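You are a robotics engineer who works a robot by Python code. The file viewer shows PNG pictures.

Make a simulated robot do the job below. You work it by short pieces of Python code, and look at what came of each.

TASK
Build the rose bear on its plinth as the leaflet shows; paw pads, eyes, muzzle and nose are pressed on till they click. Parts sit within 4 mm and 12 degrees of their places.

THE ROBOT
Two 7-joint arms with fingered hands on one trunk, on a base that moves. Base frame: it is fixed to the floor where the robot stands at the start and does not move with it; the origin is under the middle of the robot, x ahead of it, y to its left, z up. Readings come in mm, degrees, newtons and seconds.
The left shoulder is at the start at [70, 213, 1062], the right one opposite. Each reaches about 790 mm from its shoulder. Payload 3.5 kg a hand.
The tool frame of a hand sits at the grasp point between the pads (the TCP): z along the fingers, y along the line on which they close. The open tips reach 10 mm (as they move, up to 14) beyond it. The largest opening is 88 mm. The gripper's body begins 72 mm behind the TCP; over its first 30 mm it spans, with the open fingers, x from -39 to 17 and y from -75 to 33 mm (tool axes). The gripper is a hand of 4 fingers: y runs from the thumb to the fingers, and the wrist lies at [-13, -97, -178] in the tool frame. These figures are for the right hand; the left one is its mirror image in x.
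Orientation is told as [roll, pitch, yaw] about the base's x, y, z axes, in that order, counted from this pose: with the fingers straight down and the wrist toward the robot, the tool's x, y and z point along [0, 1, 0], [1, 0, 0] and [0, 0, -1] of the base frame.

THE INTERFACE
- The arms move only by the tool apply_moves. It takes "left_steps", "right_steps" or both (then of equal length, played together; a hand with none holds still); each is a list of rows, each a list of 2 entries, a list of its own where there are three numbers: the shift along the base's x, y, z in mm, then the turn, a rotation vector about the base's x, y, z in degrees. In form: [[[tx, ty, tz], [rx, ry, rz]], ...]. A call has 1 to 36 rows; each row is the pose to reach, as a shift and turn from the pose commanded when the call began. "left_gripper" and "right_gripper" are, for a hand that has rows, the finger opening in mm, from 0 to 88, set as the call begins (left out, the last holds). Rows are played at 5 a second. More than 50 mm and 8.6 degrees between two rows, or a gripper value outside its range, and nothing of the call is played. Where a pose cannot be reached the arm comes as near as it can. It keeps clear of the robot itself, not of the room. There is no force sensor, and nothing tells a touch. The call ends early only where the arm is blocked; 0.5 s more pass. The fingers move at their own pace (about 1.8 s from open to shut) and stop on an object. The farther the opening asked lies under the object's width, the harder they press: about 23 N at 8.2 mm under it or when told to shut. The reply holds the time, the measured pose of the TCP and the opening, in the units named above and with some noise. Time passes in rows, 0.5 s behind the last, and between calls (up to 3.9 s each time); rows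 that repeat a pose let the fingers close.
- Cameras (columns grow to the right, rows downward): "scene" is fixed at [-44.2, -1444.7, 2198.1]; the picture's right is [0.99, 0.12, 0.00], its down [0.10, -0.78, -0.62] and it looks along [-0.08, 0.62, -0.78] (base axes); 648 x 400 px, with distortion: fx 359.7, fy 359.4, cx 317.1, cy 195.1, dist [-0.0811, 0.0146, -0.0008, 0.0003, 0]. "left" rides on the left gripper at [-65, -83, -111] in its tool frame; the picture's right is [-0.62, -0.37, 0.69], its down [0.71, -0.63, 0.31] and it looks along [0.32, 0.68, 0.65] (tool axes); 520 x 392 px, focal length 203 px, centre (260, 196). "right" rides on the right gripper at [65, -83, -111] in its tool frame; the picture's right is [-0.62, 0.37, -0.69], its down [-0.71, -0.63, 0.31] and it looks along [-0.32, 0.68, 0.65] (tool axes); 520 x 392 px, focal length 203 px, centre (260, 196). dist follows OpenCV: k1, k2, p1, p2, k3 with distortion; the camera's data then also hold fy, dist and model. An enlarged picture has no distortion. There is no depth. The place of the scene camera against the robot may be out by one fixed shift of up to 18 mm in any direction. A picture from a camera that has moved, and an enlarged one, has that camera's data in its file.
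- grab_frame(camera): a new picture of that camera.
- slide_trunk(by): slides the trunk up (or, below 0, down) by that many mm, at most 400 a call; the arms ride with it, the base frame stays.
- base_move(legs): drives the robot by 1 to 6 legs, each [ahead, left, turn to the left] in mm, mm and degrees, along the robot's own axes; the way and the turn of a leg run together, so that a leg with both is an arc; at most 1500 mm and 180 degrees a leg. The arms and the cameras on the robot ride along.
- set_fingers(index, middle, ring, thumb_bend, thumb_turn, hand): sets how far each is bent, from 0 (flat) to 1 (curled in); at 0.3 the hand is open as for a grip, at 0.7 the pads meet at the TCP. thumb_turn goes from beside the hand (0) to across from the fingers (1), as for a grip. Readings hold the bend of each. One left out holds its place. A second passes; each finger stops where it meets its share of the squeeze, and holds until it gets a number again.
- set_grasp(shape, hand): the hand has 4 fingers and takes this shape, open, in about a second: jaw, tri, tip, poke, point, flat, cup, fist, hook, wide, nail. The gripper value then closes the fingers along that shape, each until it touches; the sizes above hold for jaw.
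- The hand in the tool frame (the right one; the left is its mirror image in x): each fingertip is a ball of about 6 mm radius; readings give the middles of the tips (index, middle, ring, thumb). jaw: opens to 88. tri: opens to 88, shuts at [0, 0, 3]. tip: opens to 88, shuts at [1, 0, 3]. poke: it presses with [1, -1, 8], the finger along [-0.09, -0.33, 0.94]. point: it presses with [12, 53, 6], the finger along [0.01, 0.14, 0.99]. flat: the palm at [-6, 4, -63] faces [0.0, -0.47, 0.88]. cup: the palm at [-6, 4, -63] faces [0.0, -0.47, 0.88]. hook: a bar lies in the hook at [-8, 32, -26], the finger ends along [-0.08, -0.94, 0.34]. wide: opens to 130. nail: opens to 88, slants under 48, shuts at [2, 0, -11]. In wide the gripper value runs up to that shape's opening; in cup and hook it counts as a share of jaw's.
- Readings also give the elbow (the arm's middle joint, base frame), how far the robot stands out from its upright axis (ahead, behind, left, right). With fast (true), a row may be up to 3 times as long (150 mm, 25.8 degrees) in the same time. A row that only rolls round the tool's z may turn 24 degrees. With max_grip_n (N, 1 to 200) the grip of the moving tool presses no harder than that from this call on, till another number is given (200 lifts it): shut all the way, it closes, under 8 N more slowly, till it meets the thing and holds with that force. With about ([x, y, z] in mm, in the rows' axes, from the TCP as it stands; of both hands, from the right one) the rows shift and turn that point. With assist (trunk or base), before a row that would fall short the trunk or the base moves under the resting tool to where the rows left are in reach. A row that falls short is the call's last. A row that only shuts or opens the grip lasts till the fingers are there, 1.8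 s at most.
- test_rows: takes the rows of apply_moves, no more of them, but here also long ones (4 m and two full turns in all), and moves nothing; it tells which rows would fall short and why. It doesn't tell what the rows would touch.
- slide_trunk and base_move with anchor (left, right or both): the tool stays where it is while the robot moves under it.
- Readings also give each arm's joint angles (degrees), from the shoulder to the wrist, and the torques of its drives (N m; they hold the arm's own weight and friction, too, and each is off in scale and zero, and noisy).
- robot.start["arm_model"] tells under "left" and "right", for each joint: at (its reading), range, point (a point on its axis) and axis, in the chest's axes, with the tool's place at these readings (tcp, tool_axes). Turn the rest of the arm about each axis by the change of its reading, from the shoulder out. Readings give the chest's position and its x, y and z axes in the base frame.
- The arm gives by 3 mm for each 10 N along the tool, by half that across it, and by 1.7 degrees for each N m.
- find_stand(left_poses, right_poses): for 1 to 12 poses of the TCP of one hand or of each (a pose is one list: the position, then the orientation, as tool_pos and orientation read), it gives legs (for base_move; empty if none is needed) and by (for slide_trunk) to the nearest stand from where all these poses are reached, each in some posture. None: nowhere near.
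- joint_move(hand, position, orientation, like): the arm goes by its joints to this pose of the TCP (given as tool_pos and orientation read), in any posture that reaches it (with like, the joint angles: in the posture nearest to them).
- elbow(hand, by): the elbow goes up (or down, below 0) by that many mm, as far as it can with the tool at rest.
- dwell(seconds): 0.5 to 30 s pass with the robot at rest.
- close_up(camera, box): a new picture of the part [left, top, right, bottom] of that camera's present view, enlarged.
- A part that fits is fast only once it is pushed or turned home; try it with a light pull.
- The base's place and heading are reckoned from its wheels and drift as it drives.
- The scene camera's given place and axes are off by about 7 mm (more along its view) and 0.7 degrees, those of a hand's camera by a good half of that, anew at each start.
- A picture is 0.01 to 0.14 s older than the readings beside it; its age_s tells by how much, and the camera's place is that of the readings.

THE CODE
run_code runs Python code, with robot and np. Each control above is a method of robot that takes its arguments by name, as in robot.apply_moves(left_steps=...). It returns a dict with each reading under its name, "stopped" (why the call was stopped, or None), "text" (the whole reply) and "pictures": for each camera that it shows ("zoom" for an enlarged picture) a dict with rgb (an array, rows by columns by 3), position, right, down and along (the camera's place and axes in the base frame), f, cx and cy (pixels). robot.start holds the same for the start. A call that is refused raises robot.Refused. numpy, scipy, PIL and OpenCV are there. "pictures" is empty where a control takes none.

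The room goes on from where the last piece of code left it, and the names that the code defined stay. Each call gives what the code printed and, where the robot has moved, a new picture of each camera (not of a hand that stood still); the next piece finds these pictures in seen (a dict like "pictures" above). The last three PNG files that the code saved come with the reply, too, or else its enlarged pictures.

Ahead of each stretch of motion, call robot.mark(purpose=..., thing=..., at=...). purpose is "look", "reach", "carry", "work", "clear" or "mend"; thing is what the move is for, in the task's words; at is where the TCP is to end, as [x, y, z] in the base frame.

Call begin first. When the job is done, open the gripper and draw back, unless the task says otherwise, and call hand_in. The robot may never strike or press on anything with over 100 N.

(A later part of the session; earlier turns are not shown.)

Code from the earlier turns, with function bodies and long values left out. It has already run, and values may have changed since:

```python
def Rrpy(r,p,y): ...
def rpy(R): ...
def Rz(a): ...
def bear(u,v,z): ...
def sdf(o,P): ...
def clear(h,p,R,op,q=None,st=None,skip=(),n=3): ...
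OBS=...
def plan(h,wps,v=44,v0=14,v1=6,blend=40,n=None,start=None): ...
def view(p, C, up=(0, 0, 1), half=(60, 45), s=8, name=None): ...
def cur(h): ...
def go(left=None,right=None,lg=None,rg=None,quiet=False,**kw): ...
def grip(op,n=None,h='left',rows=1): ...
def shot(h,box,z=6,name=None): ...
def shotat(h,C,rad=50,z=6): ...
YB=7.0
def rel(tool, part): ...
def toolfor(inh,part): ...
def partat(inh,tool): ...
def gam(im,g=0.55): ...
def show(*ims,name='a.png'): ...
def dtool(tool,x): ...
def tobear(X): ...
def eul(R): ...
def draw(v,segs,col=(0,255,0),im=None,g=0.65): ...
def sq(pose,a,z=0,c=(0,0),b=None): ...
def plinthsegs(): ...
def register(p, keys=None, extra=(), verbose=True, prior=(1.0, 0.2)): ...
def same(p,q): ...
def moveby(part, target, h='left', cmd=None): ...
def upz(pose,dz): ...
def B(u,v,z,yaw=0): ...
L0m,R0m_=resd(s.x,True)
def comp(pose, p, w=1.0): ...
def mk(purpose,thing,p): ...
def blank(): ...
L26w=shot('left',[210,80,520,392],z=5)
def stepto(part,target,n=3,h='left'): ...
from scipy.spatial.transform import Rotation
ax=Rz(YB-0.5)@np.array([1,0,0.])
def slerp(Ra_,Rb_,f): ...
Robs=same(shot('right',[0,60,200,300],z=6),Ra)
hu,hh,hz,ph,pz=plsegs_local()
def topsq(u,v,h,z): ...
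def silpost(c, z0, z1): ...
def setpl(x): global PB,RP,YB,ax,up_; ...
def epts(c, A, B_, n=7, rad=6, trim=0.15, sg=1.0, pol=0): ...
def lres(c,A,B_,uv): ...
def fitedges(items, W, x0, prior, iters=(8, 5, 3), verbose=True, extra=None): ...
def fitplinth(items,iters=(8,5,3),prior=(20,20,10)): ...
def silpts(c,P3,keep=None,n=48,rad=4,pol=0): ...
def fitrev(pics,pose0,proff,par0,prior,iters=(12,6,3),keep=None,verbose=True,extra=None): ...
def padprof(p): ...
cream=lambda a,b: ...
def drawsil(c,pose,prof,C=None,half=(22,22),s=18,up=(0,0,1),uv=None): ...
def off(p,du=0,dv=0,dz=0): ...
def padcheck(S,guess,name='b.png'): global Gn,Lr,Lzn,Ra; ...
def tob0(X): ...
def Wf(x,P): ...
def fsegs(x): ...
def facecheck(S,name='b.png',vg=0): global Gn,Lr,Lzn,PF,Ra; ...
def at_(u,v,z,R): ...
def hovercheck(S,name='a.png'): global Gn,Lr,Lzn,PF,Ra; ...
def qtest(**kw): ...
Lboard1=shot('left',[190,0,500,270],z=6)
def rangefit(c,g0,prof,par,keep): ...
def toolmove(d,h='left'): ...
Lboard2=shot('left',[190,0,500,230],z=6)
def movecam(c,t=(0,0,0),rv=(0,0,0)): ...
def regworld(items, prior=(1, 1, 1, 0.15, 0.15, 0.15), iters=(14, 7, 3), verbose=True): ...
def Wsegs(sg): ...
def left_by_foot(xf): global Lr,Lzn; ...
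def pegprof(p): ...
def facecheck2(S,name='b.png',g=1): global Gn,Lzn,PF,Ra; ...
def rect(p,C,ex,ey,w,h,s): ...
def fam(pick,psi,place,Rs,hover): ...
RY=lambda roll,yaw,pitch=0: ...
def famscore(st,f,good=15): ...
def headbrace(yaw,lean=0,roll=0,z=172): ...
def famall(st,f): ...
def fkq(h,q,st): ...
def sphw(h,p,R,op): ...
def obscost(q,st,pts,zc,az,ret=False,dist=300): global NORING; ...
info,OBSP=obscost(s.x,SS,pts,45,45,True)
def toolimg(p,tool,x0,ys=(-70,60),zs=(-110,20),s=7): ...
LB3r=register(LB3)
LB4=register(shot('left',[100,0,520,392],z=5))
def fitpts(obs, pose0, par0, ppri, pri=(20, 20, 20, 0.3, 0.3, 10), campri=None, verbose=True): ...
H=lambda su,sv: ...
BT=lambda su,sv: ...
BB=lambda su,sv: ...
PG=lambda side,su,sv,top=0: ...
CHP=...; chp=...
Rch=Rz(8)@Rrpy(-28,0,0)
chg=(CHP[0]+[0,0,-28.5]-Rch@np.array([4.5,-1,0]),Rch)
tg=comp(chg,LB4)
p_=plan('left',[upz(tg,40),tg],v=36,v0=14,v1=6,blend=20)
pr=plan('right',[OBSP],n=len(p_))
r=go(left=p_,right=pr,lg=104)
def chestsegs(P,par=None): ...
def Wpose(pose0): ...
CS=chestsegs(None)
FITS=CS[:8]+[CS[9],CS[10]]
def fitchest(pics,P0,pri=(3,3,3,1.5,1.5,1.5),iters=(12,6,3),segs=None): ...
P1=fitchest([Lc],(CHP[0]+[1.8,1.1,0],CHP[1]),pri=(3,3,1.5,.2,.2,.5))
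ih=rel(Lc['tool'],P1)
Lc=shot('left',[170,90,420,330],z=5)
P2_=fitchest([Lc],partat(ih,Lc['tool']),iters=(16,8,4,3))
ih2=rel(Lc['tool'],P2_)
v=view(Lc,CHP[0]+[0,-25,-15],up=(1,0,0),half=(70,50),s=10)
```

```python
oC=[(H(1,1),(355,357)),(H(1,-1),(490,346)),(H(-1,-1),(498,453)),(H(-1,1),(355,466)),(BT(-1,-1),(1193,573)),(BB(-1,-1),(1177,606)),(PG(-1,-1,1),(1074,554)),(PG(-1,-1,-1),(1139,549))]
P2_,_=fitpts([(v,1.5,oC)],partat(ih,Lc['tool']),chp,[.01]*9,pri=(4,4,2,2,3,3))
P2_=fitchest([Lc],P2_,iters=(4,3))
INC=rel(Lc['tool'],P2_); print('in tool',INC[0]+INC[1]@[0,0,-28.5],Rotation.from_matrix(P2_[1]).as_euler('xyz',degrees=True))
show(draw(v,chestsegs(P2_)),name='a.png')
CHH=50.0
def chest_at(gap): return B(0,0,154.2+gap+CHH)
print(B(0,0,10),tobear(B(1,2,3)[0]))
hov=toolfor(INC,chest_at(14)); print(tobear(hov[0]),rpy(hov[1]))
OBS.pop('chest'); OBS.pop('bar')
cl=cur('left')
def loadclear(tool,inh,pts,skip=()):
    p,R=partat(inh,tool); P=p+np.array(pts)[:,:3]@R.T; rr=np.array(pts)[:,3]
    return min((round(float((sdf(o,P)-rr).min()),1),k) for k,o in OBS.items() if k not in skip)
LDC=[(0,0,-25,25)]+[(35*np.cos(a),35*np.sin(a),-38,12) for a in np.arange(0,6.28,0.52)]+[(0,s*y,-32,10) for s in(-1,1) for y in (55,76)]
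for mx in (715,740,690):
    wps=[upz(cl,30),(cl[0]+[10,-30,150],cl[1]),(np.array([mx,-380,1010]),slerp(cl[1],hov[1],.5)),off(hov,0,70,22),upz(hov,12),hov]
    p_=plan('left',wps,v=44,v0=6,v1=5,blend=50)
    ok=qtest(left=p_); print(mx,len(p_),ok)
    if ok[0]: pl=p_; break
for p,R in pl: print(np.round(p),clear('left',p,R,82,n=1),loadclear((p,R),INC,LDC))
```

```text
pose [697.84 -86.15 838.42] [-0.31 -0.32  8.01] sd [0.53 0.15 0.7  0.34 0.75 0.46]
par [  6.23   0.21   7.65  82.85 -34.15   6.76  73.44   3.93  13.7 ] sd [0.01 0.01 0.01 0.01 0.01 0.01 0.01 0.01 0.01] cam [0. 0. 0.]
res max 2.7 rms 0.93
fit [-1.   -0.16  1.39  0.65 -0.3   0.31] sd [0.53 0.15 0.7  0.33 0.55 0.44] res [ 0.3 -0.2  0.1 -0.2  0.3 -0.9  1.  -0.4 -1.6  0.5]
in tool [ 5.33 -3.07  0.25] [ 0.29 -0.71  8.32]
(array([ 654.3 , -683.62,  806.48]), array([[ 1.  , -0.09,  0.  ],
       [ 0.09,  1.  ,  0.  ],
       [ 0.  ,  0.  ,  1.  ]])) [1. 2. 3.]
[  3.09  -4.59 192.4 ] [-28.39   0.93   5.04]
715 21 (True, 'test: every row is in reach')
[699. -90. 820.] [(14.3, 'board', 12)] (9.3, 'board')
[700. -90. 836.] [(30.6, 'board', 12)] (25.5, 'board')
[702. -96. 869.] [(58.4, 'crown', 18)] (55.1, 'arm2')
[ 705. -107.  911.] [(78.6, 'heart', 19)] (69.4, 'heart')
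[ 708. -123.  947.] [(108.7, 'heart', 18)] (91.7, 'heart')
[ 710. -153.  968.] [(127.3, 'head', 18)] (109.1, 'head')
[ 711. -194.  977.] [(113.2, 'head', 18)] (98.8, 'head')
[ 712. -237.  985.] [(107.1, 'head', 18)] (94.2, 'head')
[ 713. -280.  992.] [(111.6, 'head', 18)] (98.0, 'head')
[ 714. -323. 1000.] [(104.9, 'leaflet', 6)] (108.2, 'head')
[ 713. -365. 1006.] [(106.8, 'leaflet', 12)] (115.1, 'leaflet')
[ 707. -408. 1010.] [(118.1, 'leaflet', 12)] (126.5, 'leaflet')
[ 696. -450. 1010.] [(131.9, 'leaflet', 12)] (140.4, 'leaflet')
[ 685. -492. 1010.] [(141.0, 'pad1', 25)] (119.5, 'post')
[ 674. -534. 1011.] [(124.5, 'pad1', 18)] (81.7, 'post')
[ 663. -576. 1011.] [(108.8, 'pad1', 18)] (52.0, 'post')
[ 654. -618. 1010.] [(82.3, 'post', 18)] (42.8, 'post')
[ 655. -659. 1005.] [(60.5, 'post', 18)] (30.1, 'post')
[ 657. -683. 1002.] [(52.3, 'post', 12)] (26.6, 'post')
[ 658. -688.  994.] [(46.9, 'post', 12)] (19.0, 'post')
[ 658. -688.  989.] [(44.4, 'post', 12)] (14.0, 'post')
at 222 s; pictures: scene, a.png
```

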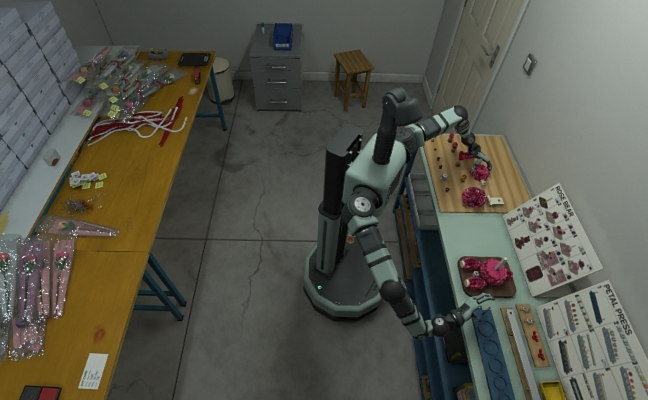

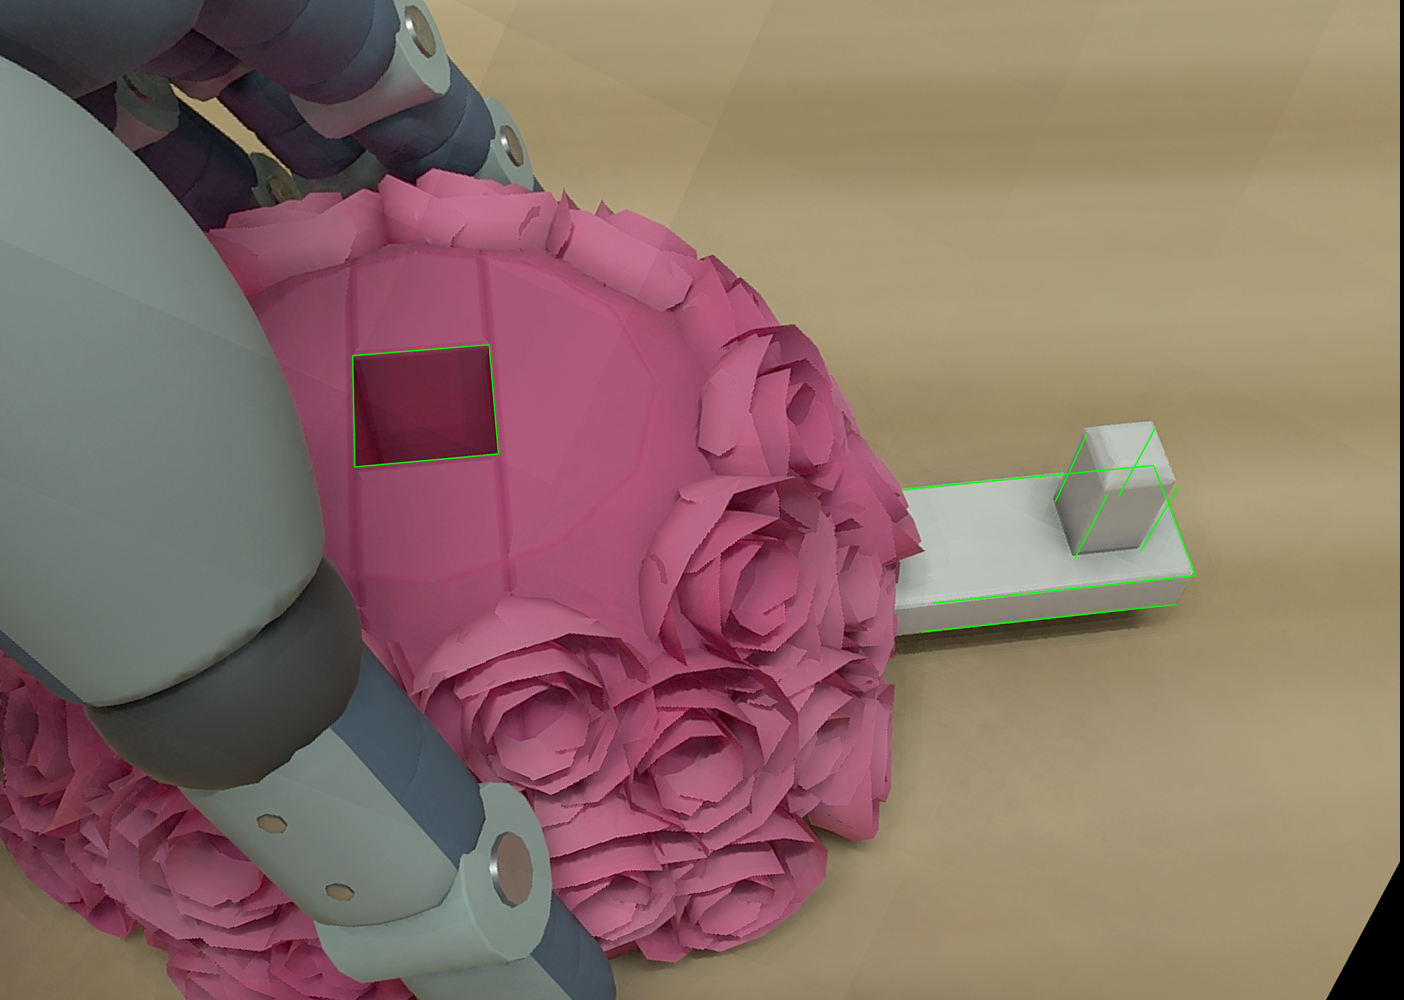

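```python
mk('carry','chest',hov[0])
r=go(left=pl[:2]); print(r['left_fingertips'])
Lc=shot('left',[170,90,420,330],z=5)
P3_=fitchest([Lc],partat(INC,Lc['tool']),iters=(10,5,3)); ih3=rel(Lc['tool'],P3_)
d=np.linalg.norm(ih3[0]-INC[0]); print(ih3[0]-INC[0],np.degrees(Rotation.from_matrix(ih3[1]@INC[1].T).as_rotvec()))
if d<3:
    r=go(left=pl[2:])
    Ra=register(shot('right',[100,40,290,392],z=4))
    Rc=same(shotat('right',bear(0,0,170),95),Ra)
    Lr=register(shot('left',[200,0,520,392],z=4)); Lc=same(shot('left',[170,90,420,330],z=5),Lr)
    Pc=fitchest([Lc],partat(ih3,Lr['tool']),iters=(10,5,3)); print(tobear(Pc[0]),eul(Pc[1]))
    vR=view(Rc,bear(0,0,170),half=(75,45),s=12); vL=view(Lc,bear(0,-20,190),up=ax,half=(70,50),s=9)
    show(draw(vR,chestsegs(Pc)+plinthsegs()+sq((Pc[0]-Pc[1][:,2]*CHH,Pc[1]),12.6)),name='a.png'); show(draw(vL,chestsegs(Pc)+plinthsegs()),name='b.png')
```

```text
t 222.9 left [701.32 -89.43 836.  ] [-28.1, 0.2, 7.7] err [1.75 0.76 0.15] [-0.13  0.18 -0.04] open 80.5 q [119, 54, -40, 72, -52, -1, 1] chest 1141.4
[[-5.7, 42.7, 2.9], [10.4, 45.9, 2.4], [22.2, 43.9, -0.3], [0.1, -49.9, 1.6]]
fit [-0.08  0.58 -0.38 -0.6  -0.85 -0.14] sd [0.51 0.15 0.67 0.33 0.49 0.38] res [ 0.3 -0.   0.3  0.1  0.1 -0.7  0.5 -0.2 -2.8  0.7]
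[0.7  0.   0.06] [-0.61 -0.71  0.48]
t 227.8 left [ 658.97 -687.63  988.9 ] [-28.4, 0.8, 4.6] err [1.17 0.27 0.01] [ 0.   -0.13 -0.17] open 79.8 q [135, -12, 18, 87, 16, -2, 51] chest 1139.4
reg right 436 d [-0.31  1.67  0.62  0.01  0.04  0.14] rms 0.05 true-cmd [-1.36 -1.14 -0.43] [0.   0.18 0.02]
reg left 334 d [-0.05  2.03 -0.39  0.07  0.03  0.1 ] rms 0.05 true-cmd [ 0.52  2.18 -0.92] [ 0.15 -0.1  -0.02]
fit [ 0.08  0.1  -0.88 -0.93 -0.35 -0.31] sd [0.48 0.11 0.64 0.32 0.53 0.41] res [ 0.5 -0.   0.5 -0.1 -0.1 -0.6  0.8  0.2 -0.2  1. ]
[  0.76   2.74 216.02] [-1.54 -1.14 -0.42]
at 228 s; pictures: scene, left, a.png, b.png
```

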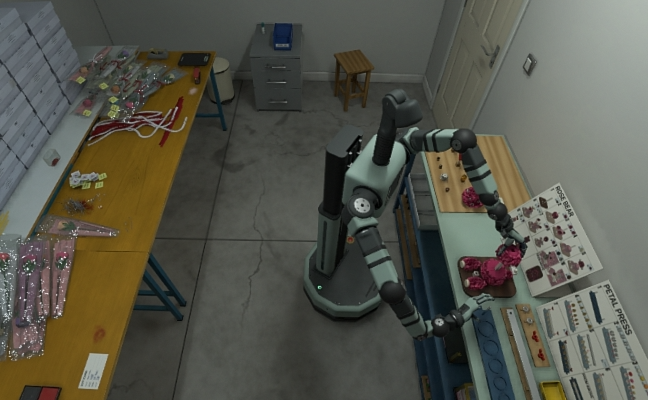

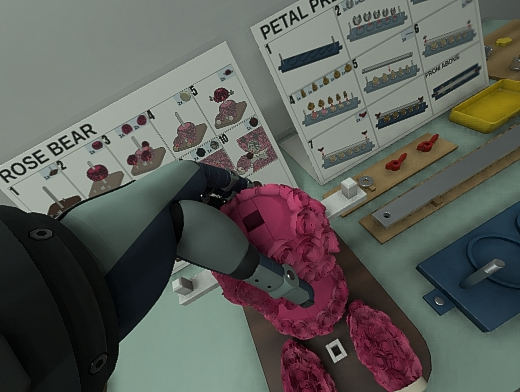

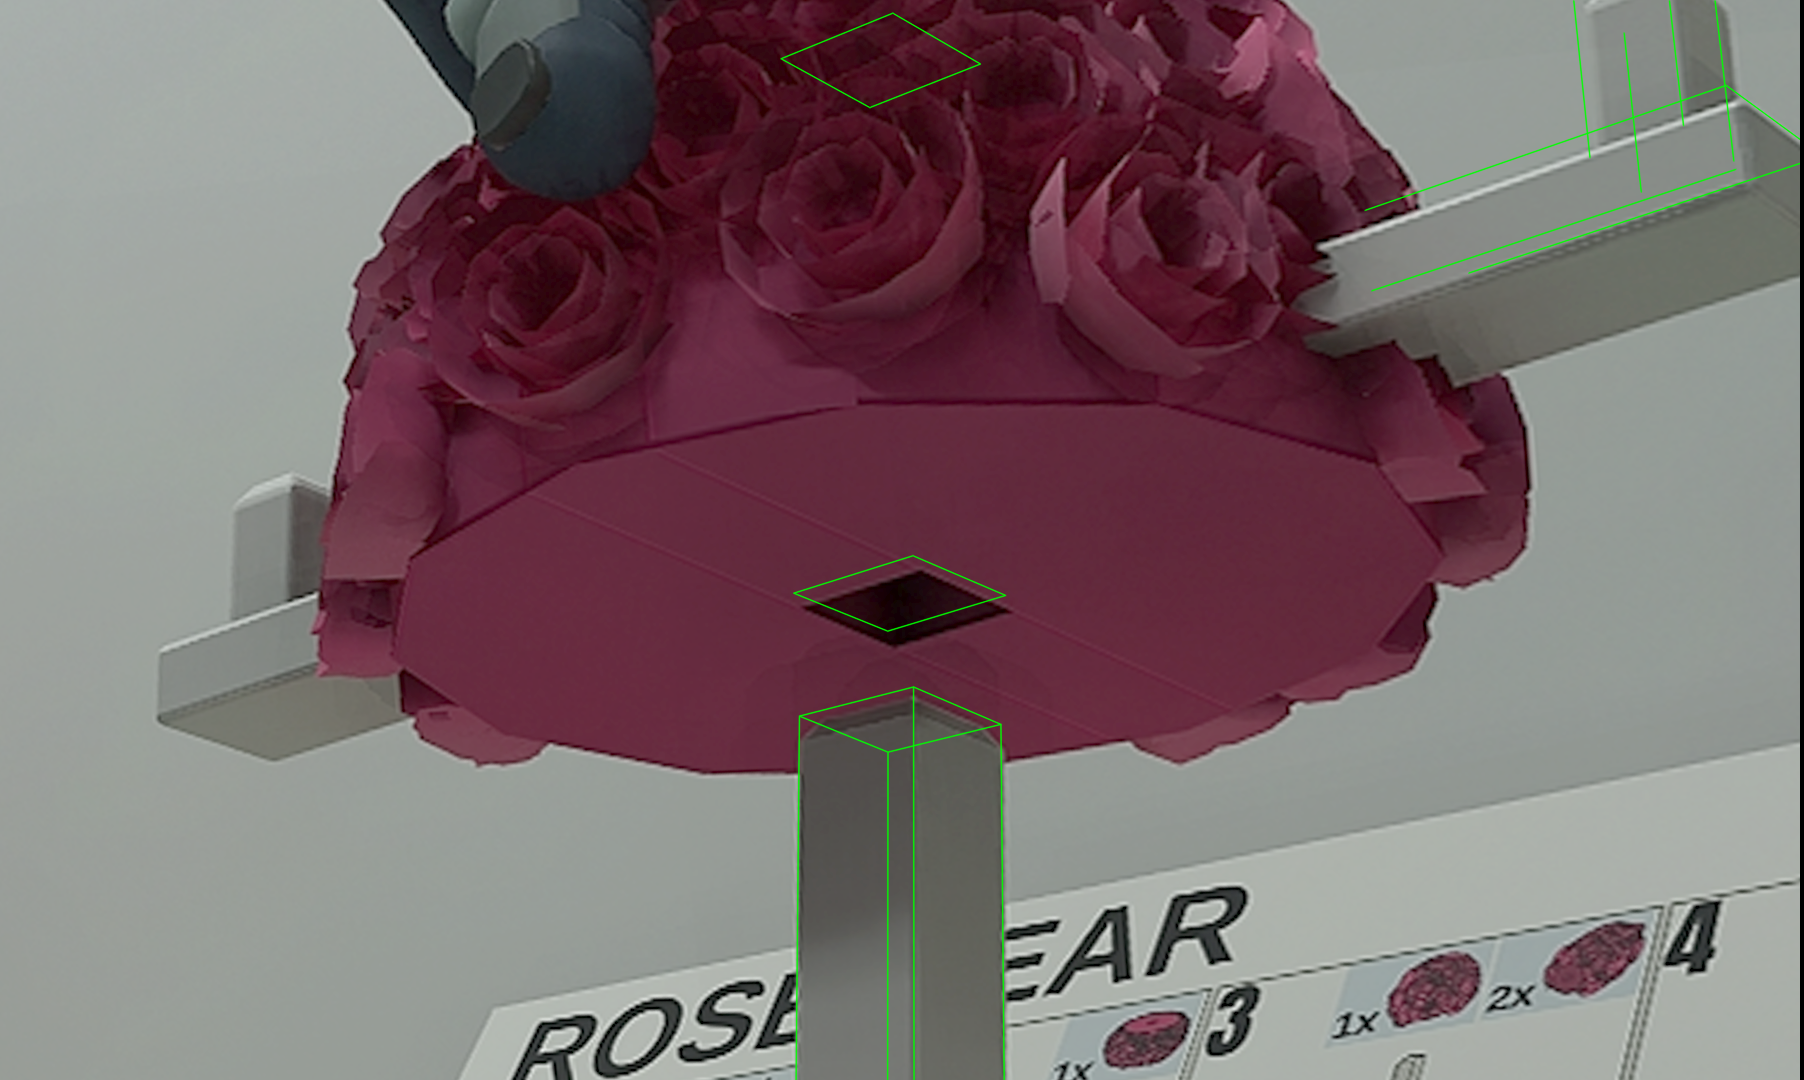

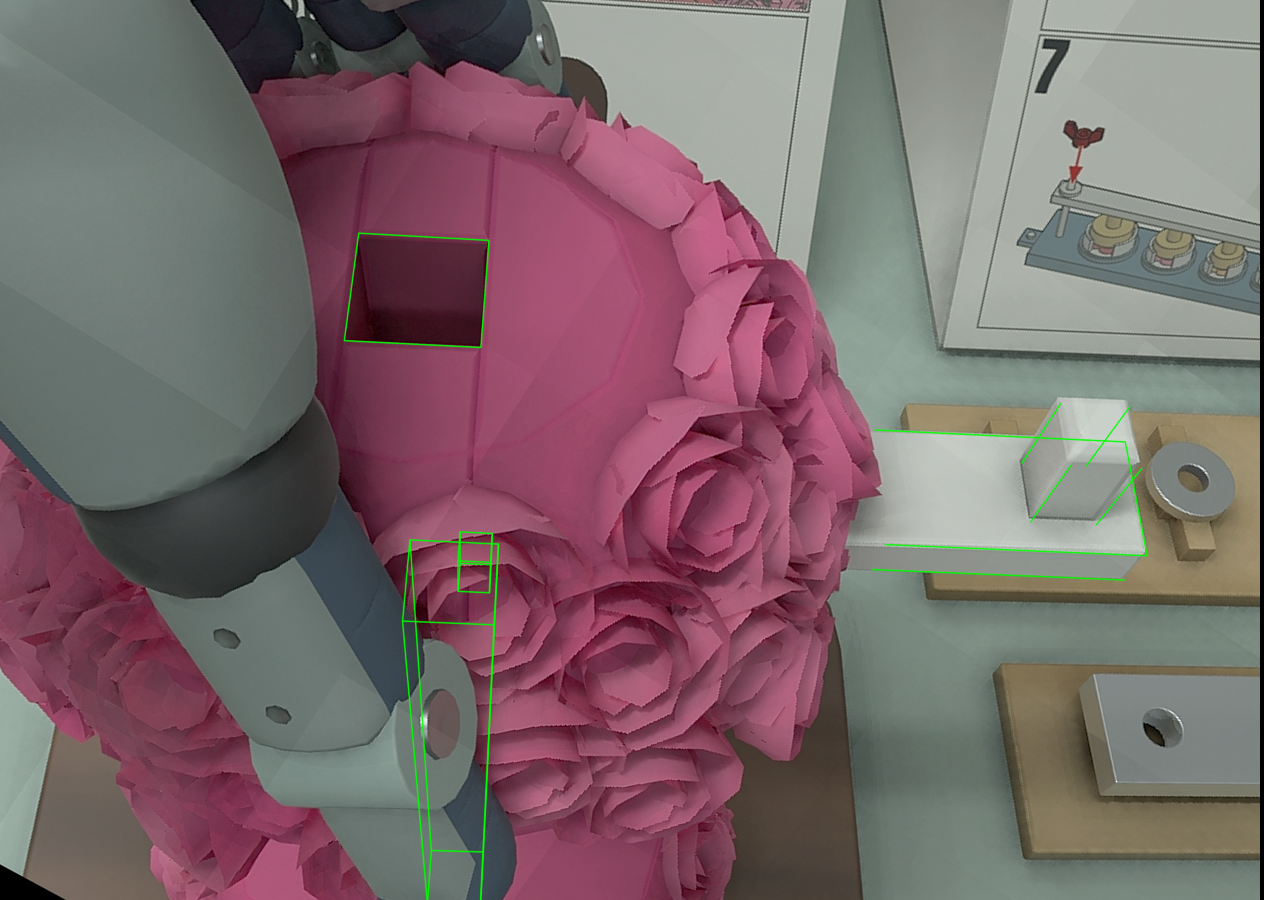

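```python
Lh_=same(shot('left',[300,315,375,385],z=6),Lr)
x=fitplinth([(Lh_,topsq(hu,0,hh,hz)),(Rc,silpost(Rc,100,148))],iters=(6,4,3),prior=(1,1,0.5)); setpl(x)
Rc=same(shotat('right',bear(0,0,170),110),Ra)
def fitchest2(Lc,Rc,P0,iters=(8,5,3),h0=50.):
    a,ub,wb,lb,zb,tb,vp,pw,ph_=chp
    def W(x,P):
        p,R=dtool(P0,x[:6]); P=np.array(P,float)
        if P[2]<-900: P=np.array([P[0],P[1],-(h0+x[6])])
        return p+R@P
    bot=topsq(0,0,6.27,-999)
    barR=[((-wb,-lb,zb),(-wb,-52,zb)),((-wb,-lb,zb-tb),(-wb,-52,zb-tb)),((wb,-lb,zb-tb),(wb,-55,zb-tb)),((-wb,-lb,zb),(wb,-lb,zb)),
          ((-wb,lb,zb),(-wb,62,zb)),((-wb,lb,zb),(-wb,lb,zb-tb)),((-wb,lb,zb-tb),(wb,lb,zb-tb)),((wb,lb,zb-tb),(wb,68,zb-tb))]
    x=fitedges([(Lc,FITS),(Rc,bot+barR)],W,np.zeros(7),(3,3,3,2,2,2,1),iters)
    return dtool(P0,x[:6]),h0+x[6],[(W(x,a_),W(x,b_)) for a_,b_ in bot+barR]
Pc2,CHH,sg=fitchest2(Lc,Rc,off(Pc,0.9,0,-1.3))
print('top',tobear(Pc2[0]),'bottom',tobear(Pc2[0]-Pc2[1][:,2]*CHH),eul(Pc2[1]),CHH)
vR=view(Rc,bear(0,0,170),half=(90,45),s=10)
show(draw(vR,sg+plinthsegs()),name='a.png')
```

```text
fit [-0.2  -0.16 -0.09] sd [0.08 0.16 0.15] res [0.3 0.5 0.2 0.5 0.3 0.2]
PB [ 654.11 -683.81  796.48] YB 5.323240366508528
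fit [ 0.36  0.01 -0.52 -0.73  1.23  0.07 -0.33] sd [0.12 0.08 0.12 0.08 0.26 0.1  0.14] res [-1.5  0.6 -0.2 -2.3  0.5 -1.5  2.   0.3  1.8  2.   0.   0.   0.2  0.2 -2.6 -0.9 -2.7 -0.3 -0.2  0.6  0.6  0. ]
top [  2.21   2.89 214.2 ] bottom [  2.07   1.02 164.56] [-2.15  0.15 -0.25] 49.67127603585502
at 228 s; pictures: a.png
```

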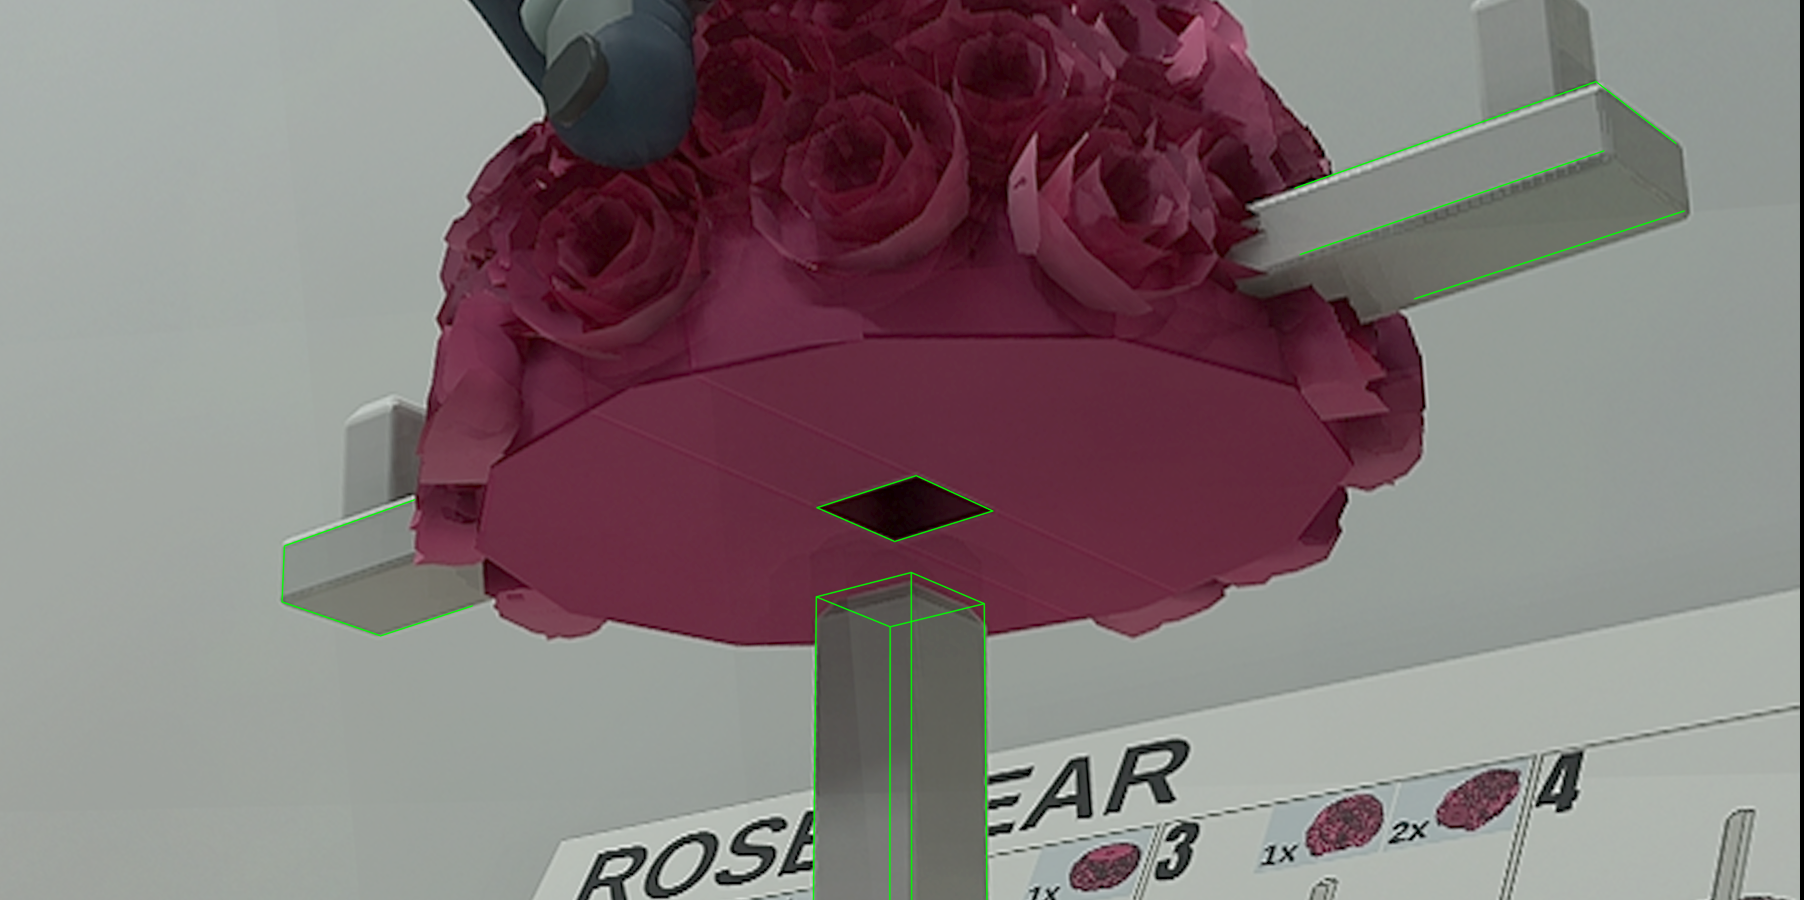

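```python
INC=rel(Lr['tool'],Pc2)
cs=stepto(Pc2,chest_at(2.0),n=3)
print([np.round(tobear(c[0]),1) for c in cs])
mk('carry','chest',cs[-1][0])
r=go(left=cs)
def lookchest(it=(8,5,3)):
    global Ra,Rc,Lr,Lc,Pc2,INC
    Ra=register(shot('right',[100,40,290,392],z=4))
    Lr=register(shot('left',[200,0,520,392],z=4)); Lc=same(shot('left',[170,90,420,330],z=5),Lr)
    g=partat(INC,Lr['tool']); Rc=same(shotat('right',g[0]-[0,0,35],110),Ra)
    Pc2,_,sg=fitchest2(Lc,Rc,g,it,h0=CHH)
    print('top',tobear(Pc2[0]),'bottom',tobear(Pc2[0]-Pc2[1][:,2]*CHH),eul(Pc2[1])); 
    n_=rel(Lr['tool'],Pc2); print('slip',np.round(n_[0]-INC[0],2)); INC=n_
    vR=view(Rc,g[0]-[0,0,40],half=(90,40),s=10); show(draw(vR,sg+plinthsegs()),name='a.png')
lookchest()
```

```text
[array([  1.9,  -5.8, 189.5]), array([  1.2,  -6.5, 186.7]), array([  1.2,  -6.5, 183.8])]
t 228.9 left [ 657.58 -688.34  980.4 ] [-26.2, 0.9, 4.7] err [1.69 1.81 0.1 ] [ 0.03  0.13 -0.36] open 79.8 q [133, -11, 21, 85, 20, -3, 49] chest 1140.1
reg right 425 d [-0.18  1.69  0.65  0.02  0.04  0.15] rms 0.05 true-cmd [-1.15 -1.16 -0.39] [0.02 0.18 0.02]
reg left 318 d [-0.12  1.63 -0.4   0.04  0.06  0.04] rms 0.05 true-cmd [ 0.71  2.68 -0.54] [ 0.06  0.18 -0.29]
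fit [-0.04 -0.    0.06 -0.07  0.08  0.07 -0.03] sd [0.11 0.07 0.11 0.08 0.25 0.1  0.14] res [-1.5  0.3 -0.2 -2.1  0.5 -1.4  2.   0.3  1.6  2.2 -0.   0.  -0.1  0.2 -2.4 -0.5 -2.7 -0.3 -0.2  0.5  0.5  0. ]
top [  0.34   0.48 206.23] bottom [  0.02   0.38 156.56] [-0.12  0.37 -0.21]
slip [-0.03 -0.04 -0.05]
at 229 s; pictures: scene, left, a.png
```

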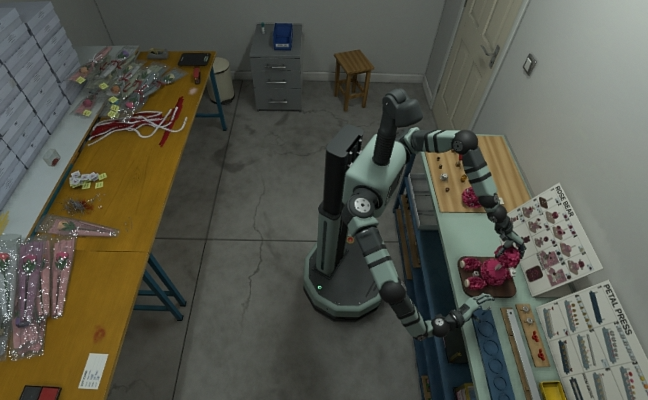

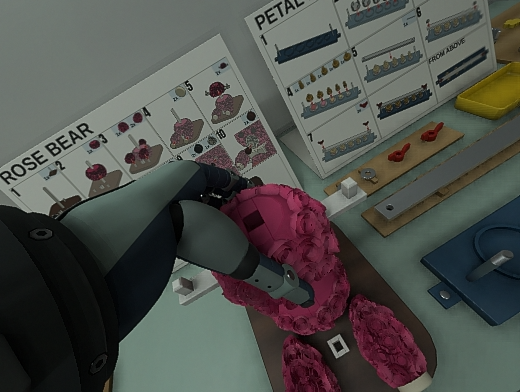

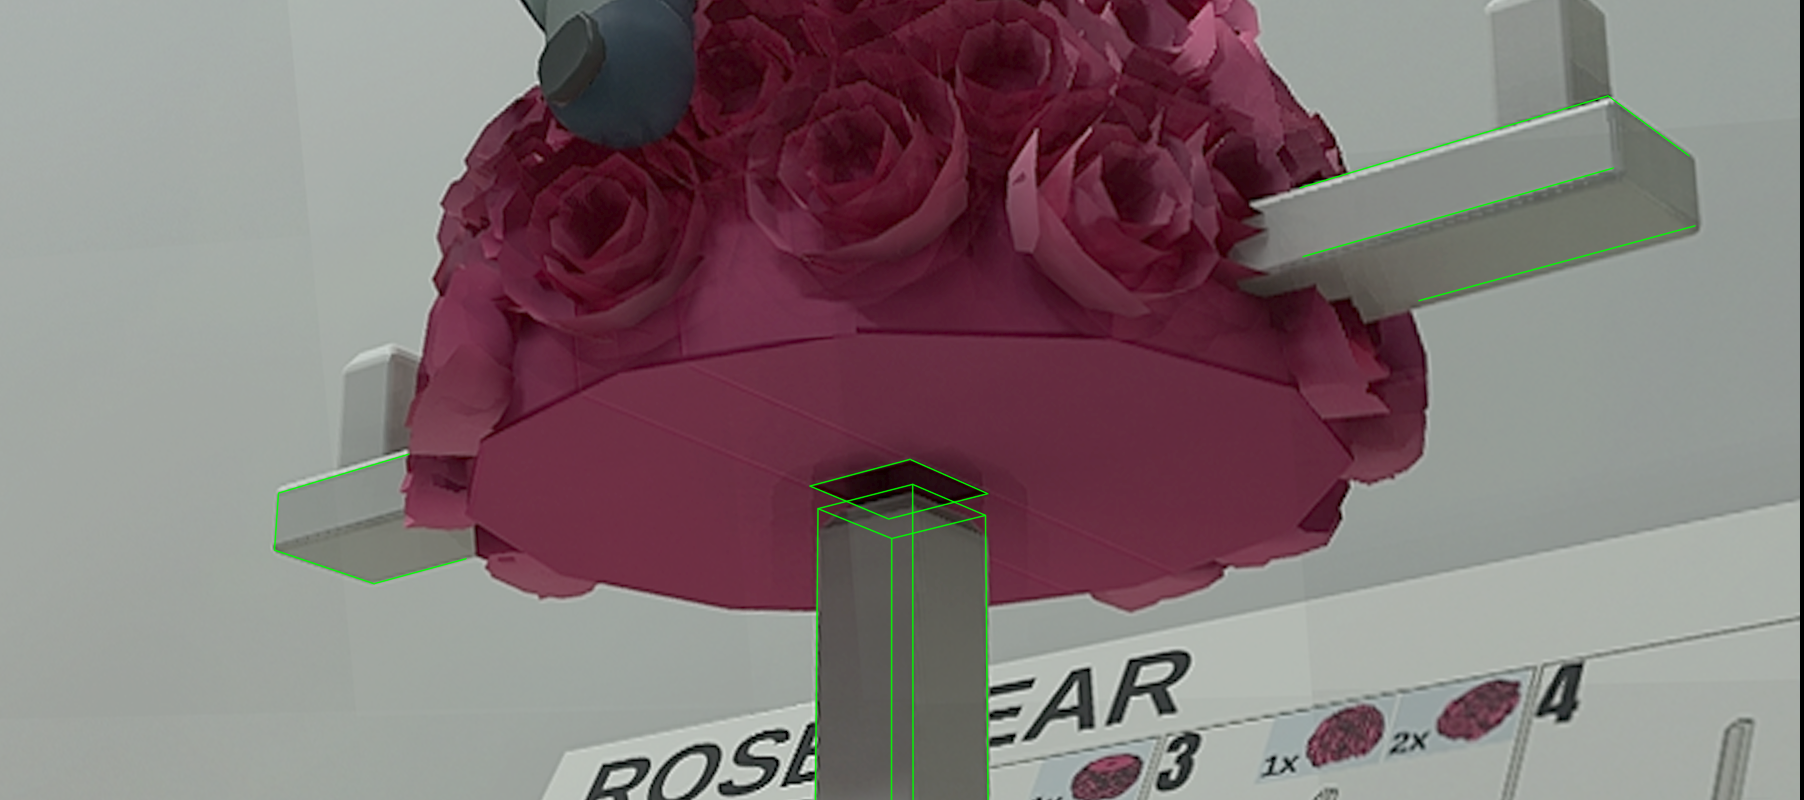

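```python
def line_to(part,targets,h='left'): return [moveby(part,t,h) for t in targets]
cs=line_to(Pc2,[chest_at(g) for g in (-1,-5,-12,-22,-34,-45)])
mk('carry','chest',cs[-1][0])
r=go(left=cs)
def fitchest2(Lc,Rc,P0,iters=(8,5,3),h0=50.):
    a,ub,wb,lb,zb,tb,vp,pw,ph_=chp
    barR=[((-wb,-lb,zb),(-wb,-52,zb)),((wb,-lb,zb-tb),(wb,-55,zb-tb)),((-wb,-lb,zb),(wb,-lb,zb)),((wb,-lb,zb),(wb,-lb,zb-tb)),
          ((-wb,lb,zb),(-wb,62,zb)),((-wb,lb,zb),(-wb,lb,zb-tb)),((-wb,lb,zb-tb),(wb,lb,zb-tb))]
    W=Wpose(P0)
    x=fitedges([(Lc,FITS),(Rc,barR)],W,np.zeros(6),(2,2,2,1,1,1),iters,verbose=False)
    return dtool(P0,x[:6]),h0,[(W(x,a_),W(x,b_)) for a_,b_ in barR]
lookchest()
Lh_=same(shot('left',[300,280,375,385],z=6),Lr)
x=fitplinth([(Rc,silpost(Rc,66,100))],iters=(8,4,3),prior=(1,1,0.01))
```

```text
t 230.5 left [ 657.58 -689.64  933.1 ] [-26.1, 0.5, 5.1] err [1.83 0.95 0.17] [ 0.01  0.1  -0.16] open 80.3 q [126, -12, 21, 84, 22, 3, 49] chest 1139.5
reg right 396 d [-0.03  1.03  0.03  0.    0.06  0.19] rms 0.05 true-cmd [-0.85 -0.86 -1.13] [-0.01  0.22  0.01]
reg left 267 d [-0.75  1.89 -0.64 -0.01  0.05  0.14] rms 0.06 true-cmd [ 0.37  3.09 -0.56] [ 0.03  0.09 -0.05]
top [ -0.02   0.09 158.49] bottom [ -0.15   0.03 108.82] [-0.06  0.15  0.23]
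slip [-0.16  0.33  0.46]
fit [-0.08 -0.05 -0.  ] sd [0.78 0.61 0.01] res [ 0.3 -0.2]
at 231 s; pictures: scene, left, a.png
```

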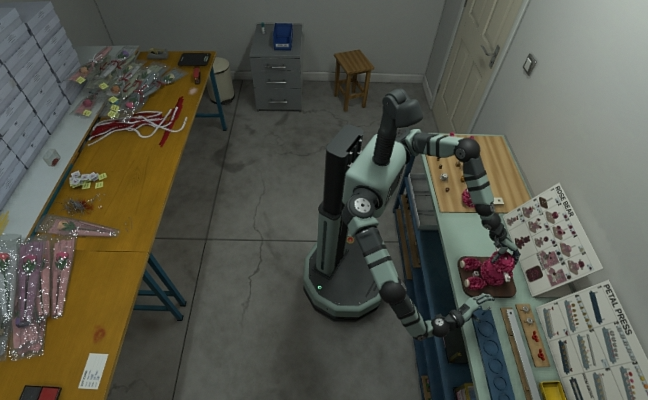

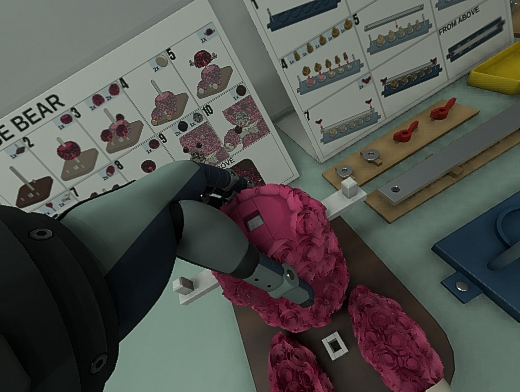

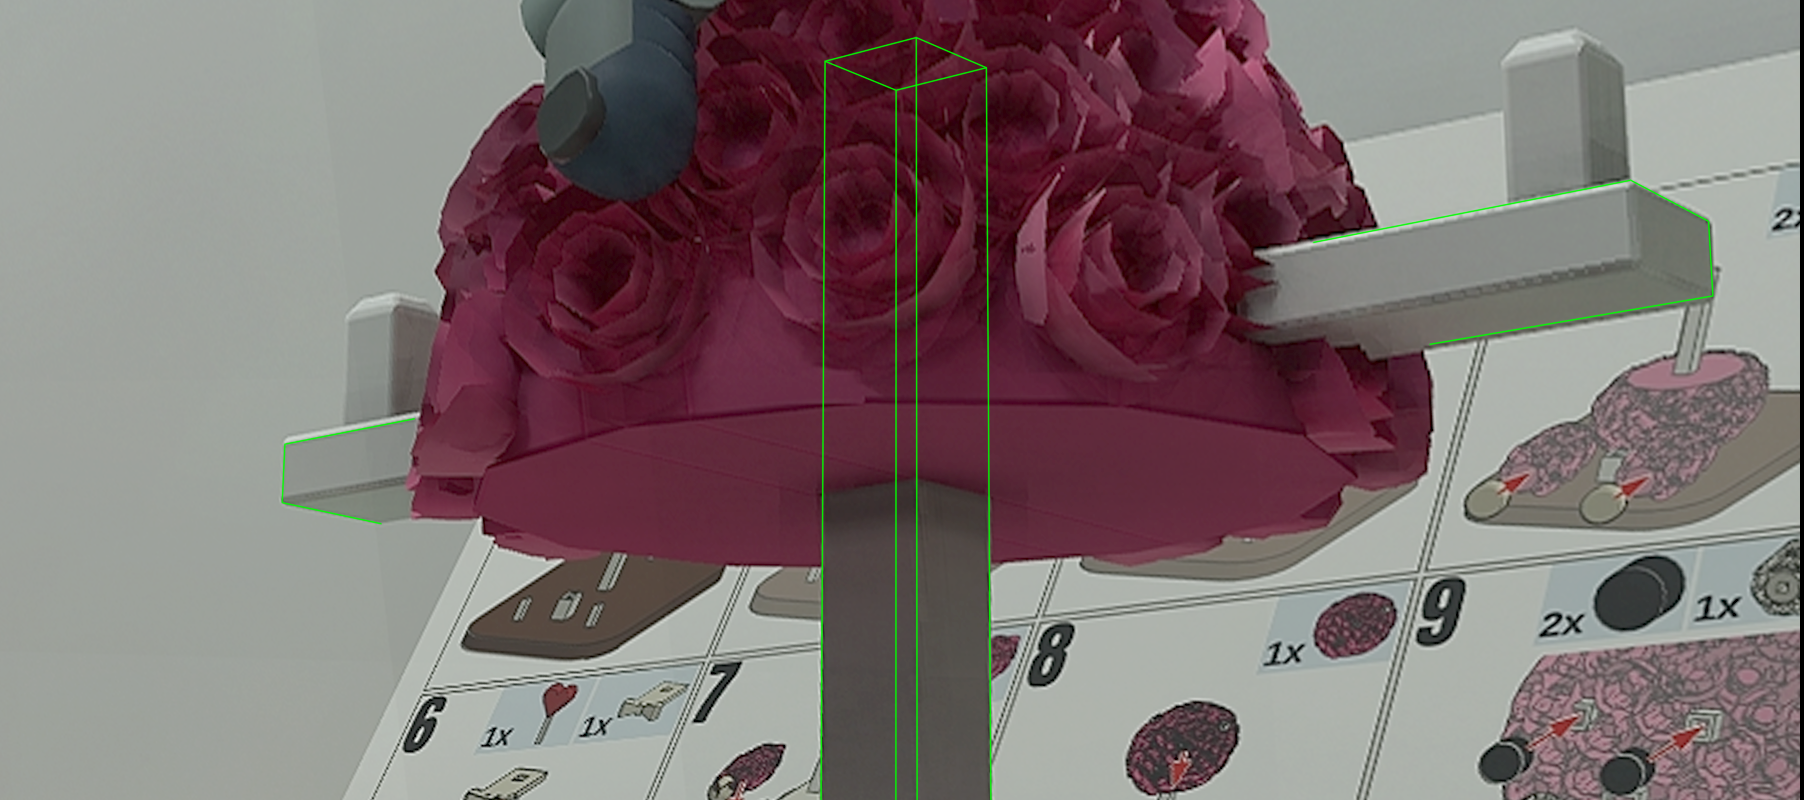

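```python
cs=line_to(Pc2,[B(0,0,z+CHH) for z in (99,86,74,66,63,61.4)])
print(clear('left',*cs[-1],80,skip=('belly',),n=3))
mk('carry','chest',cs[-1][0])
r=go(left=cs)
lookchest()
x=fitplinth([(same(shotat('right',bear(0,0,135),40),Ra),silpost(Rc,118,150))],iters=(8,4,3),prior=(1,1,0.01))
```

```text
[(8.3, 'post', 5), (43.8, 'tail', 12), (46.9, 'legR', 18)]
t 232.0 left [ 657.39 -690.84  883.7 ] [-26.1, 0.5, 5.1] err [ 1.58 -0.18 -1.81] [-0.07  0.23  0.07] open 80.3 q [118, -11, 23, 81, 25, 8, 46] chest 1139.5
reg right 329 d [-0.15  0.97  0.16  0.02  0.07  0.17] rms 0.06 true-cmd [-1.24 -0.92 -0.81] [0.01 0.18 0.01]
reg left 195 d [-0.47  2.03  0.05  0.04  0.03  0.14] rms 0.06 true-cmd [ 0.33  2.38 -0.51] [-0.03  0.25  0.24]
top [ -0.28   0.02 111.34] bottom [-0.28 -0.27 61.67] [-0.34  0.01  0.27]
slip [ 0.54 -0.2  -0.52]
fit [-0.19 -0.24 -0.  ] sd [0.85 0.67 0.01] res [ 0.8 -0.7]
at 232 s; pictures: scene, left, a.png
```

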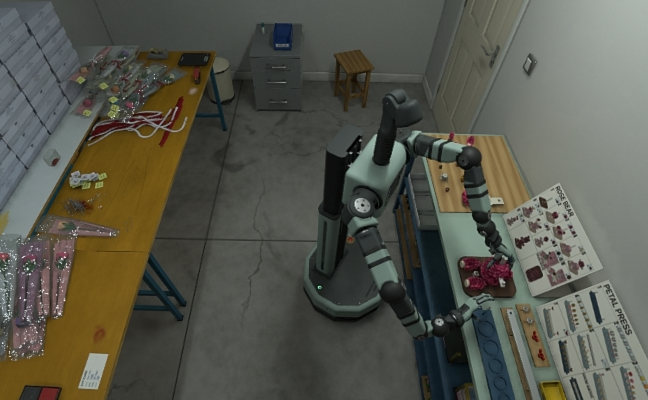

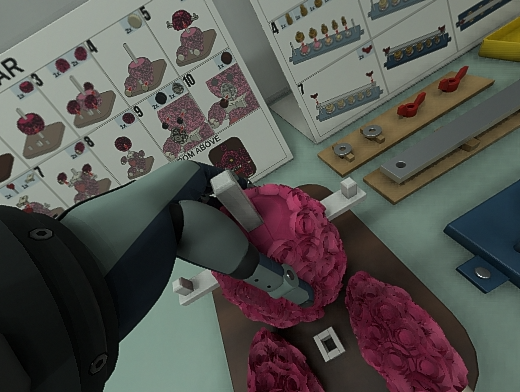

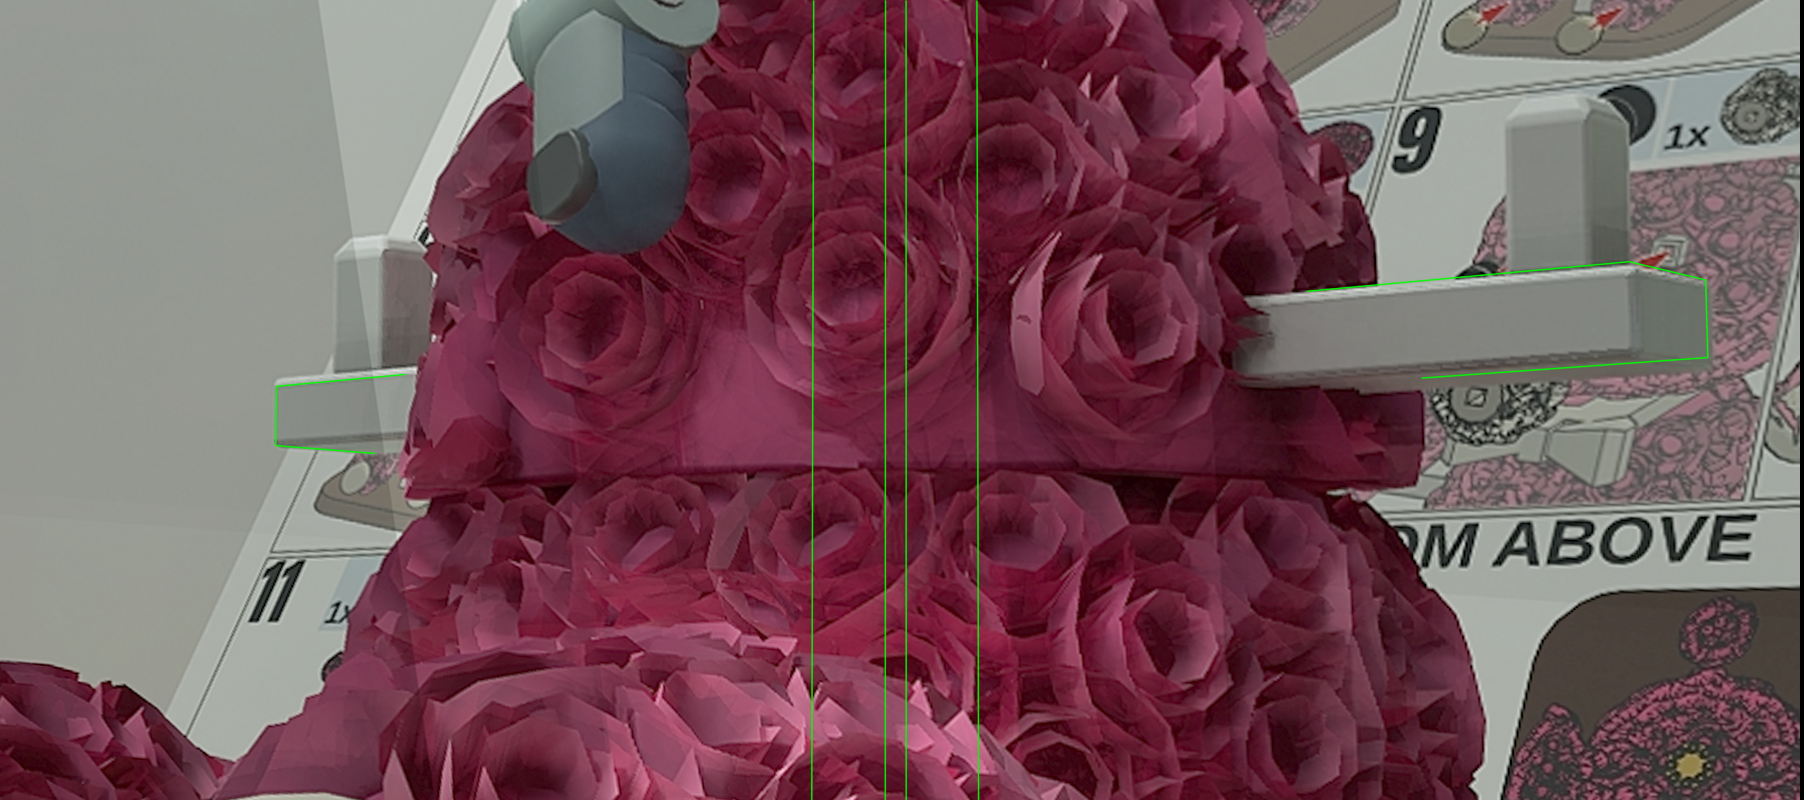

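```python
OBS['chest']=('ell',bear(0,0,61.7),(43,46,55),YB); OBS['bar']=('box',bear(0,0,73.8),(7.7,83,3.5),YB)
OBS['pegL']=('box',bear(0,73.5,85),(4,4,8),YB); OBS['pegR']=('box',bear(0,-73.5,85),(4,4,8),YB)
HC=np.array([583,-37,838.])
vh1=view(Lboard1,HC,half=(36,55),s=9); vh2=view(Lboard2,HC,half=(36,55),s=9); vh3=view(Robs,HC,half=(36,55),s=9)
vh4=view(L26w,HC,half=(36,55),s=9); vh5=view(LB3r,HC,half=(36,55),s=9); vh6=view(L0m,HC,half=(36,55),s=9)
G=lambda v,g=0.7: np.asarray(gam(v['rgb'],g))
show(G(vh1),G(vh2),G(vh3),name='a.png'); show(G(vh4),G(vh5),G(vh6),name='b.png')
```

```text
too large (990, 1956, 3) scaled by 0.9969325153374233
too large (990, 1956, 3) scaled by 0.9969325153374233
at 232 s; pictures: a.png, b.png
```

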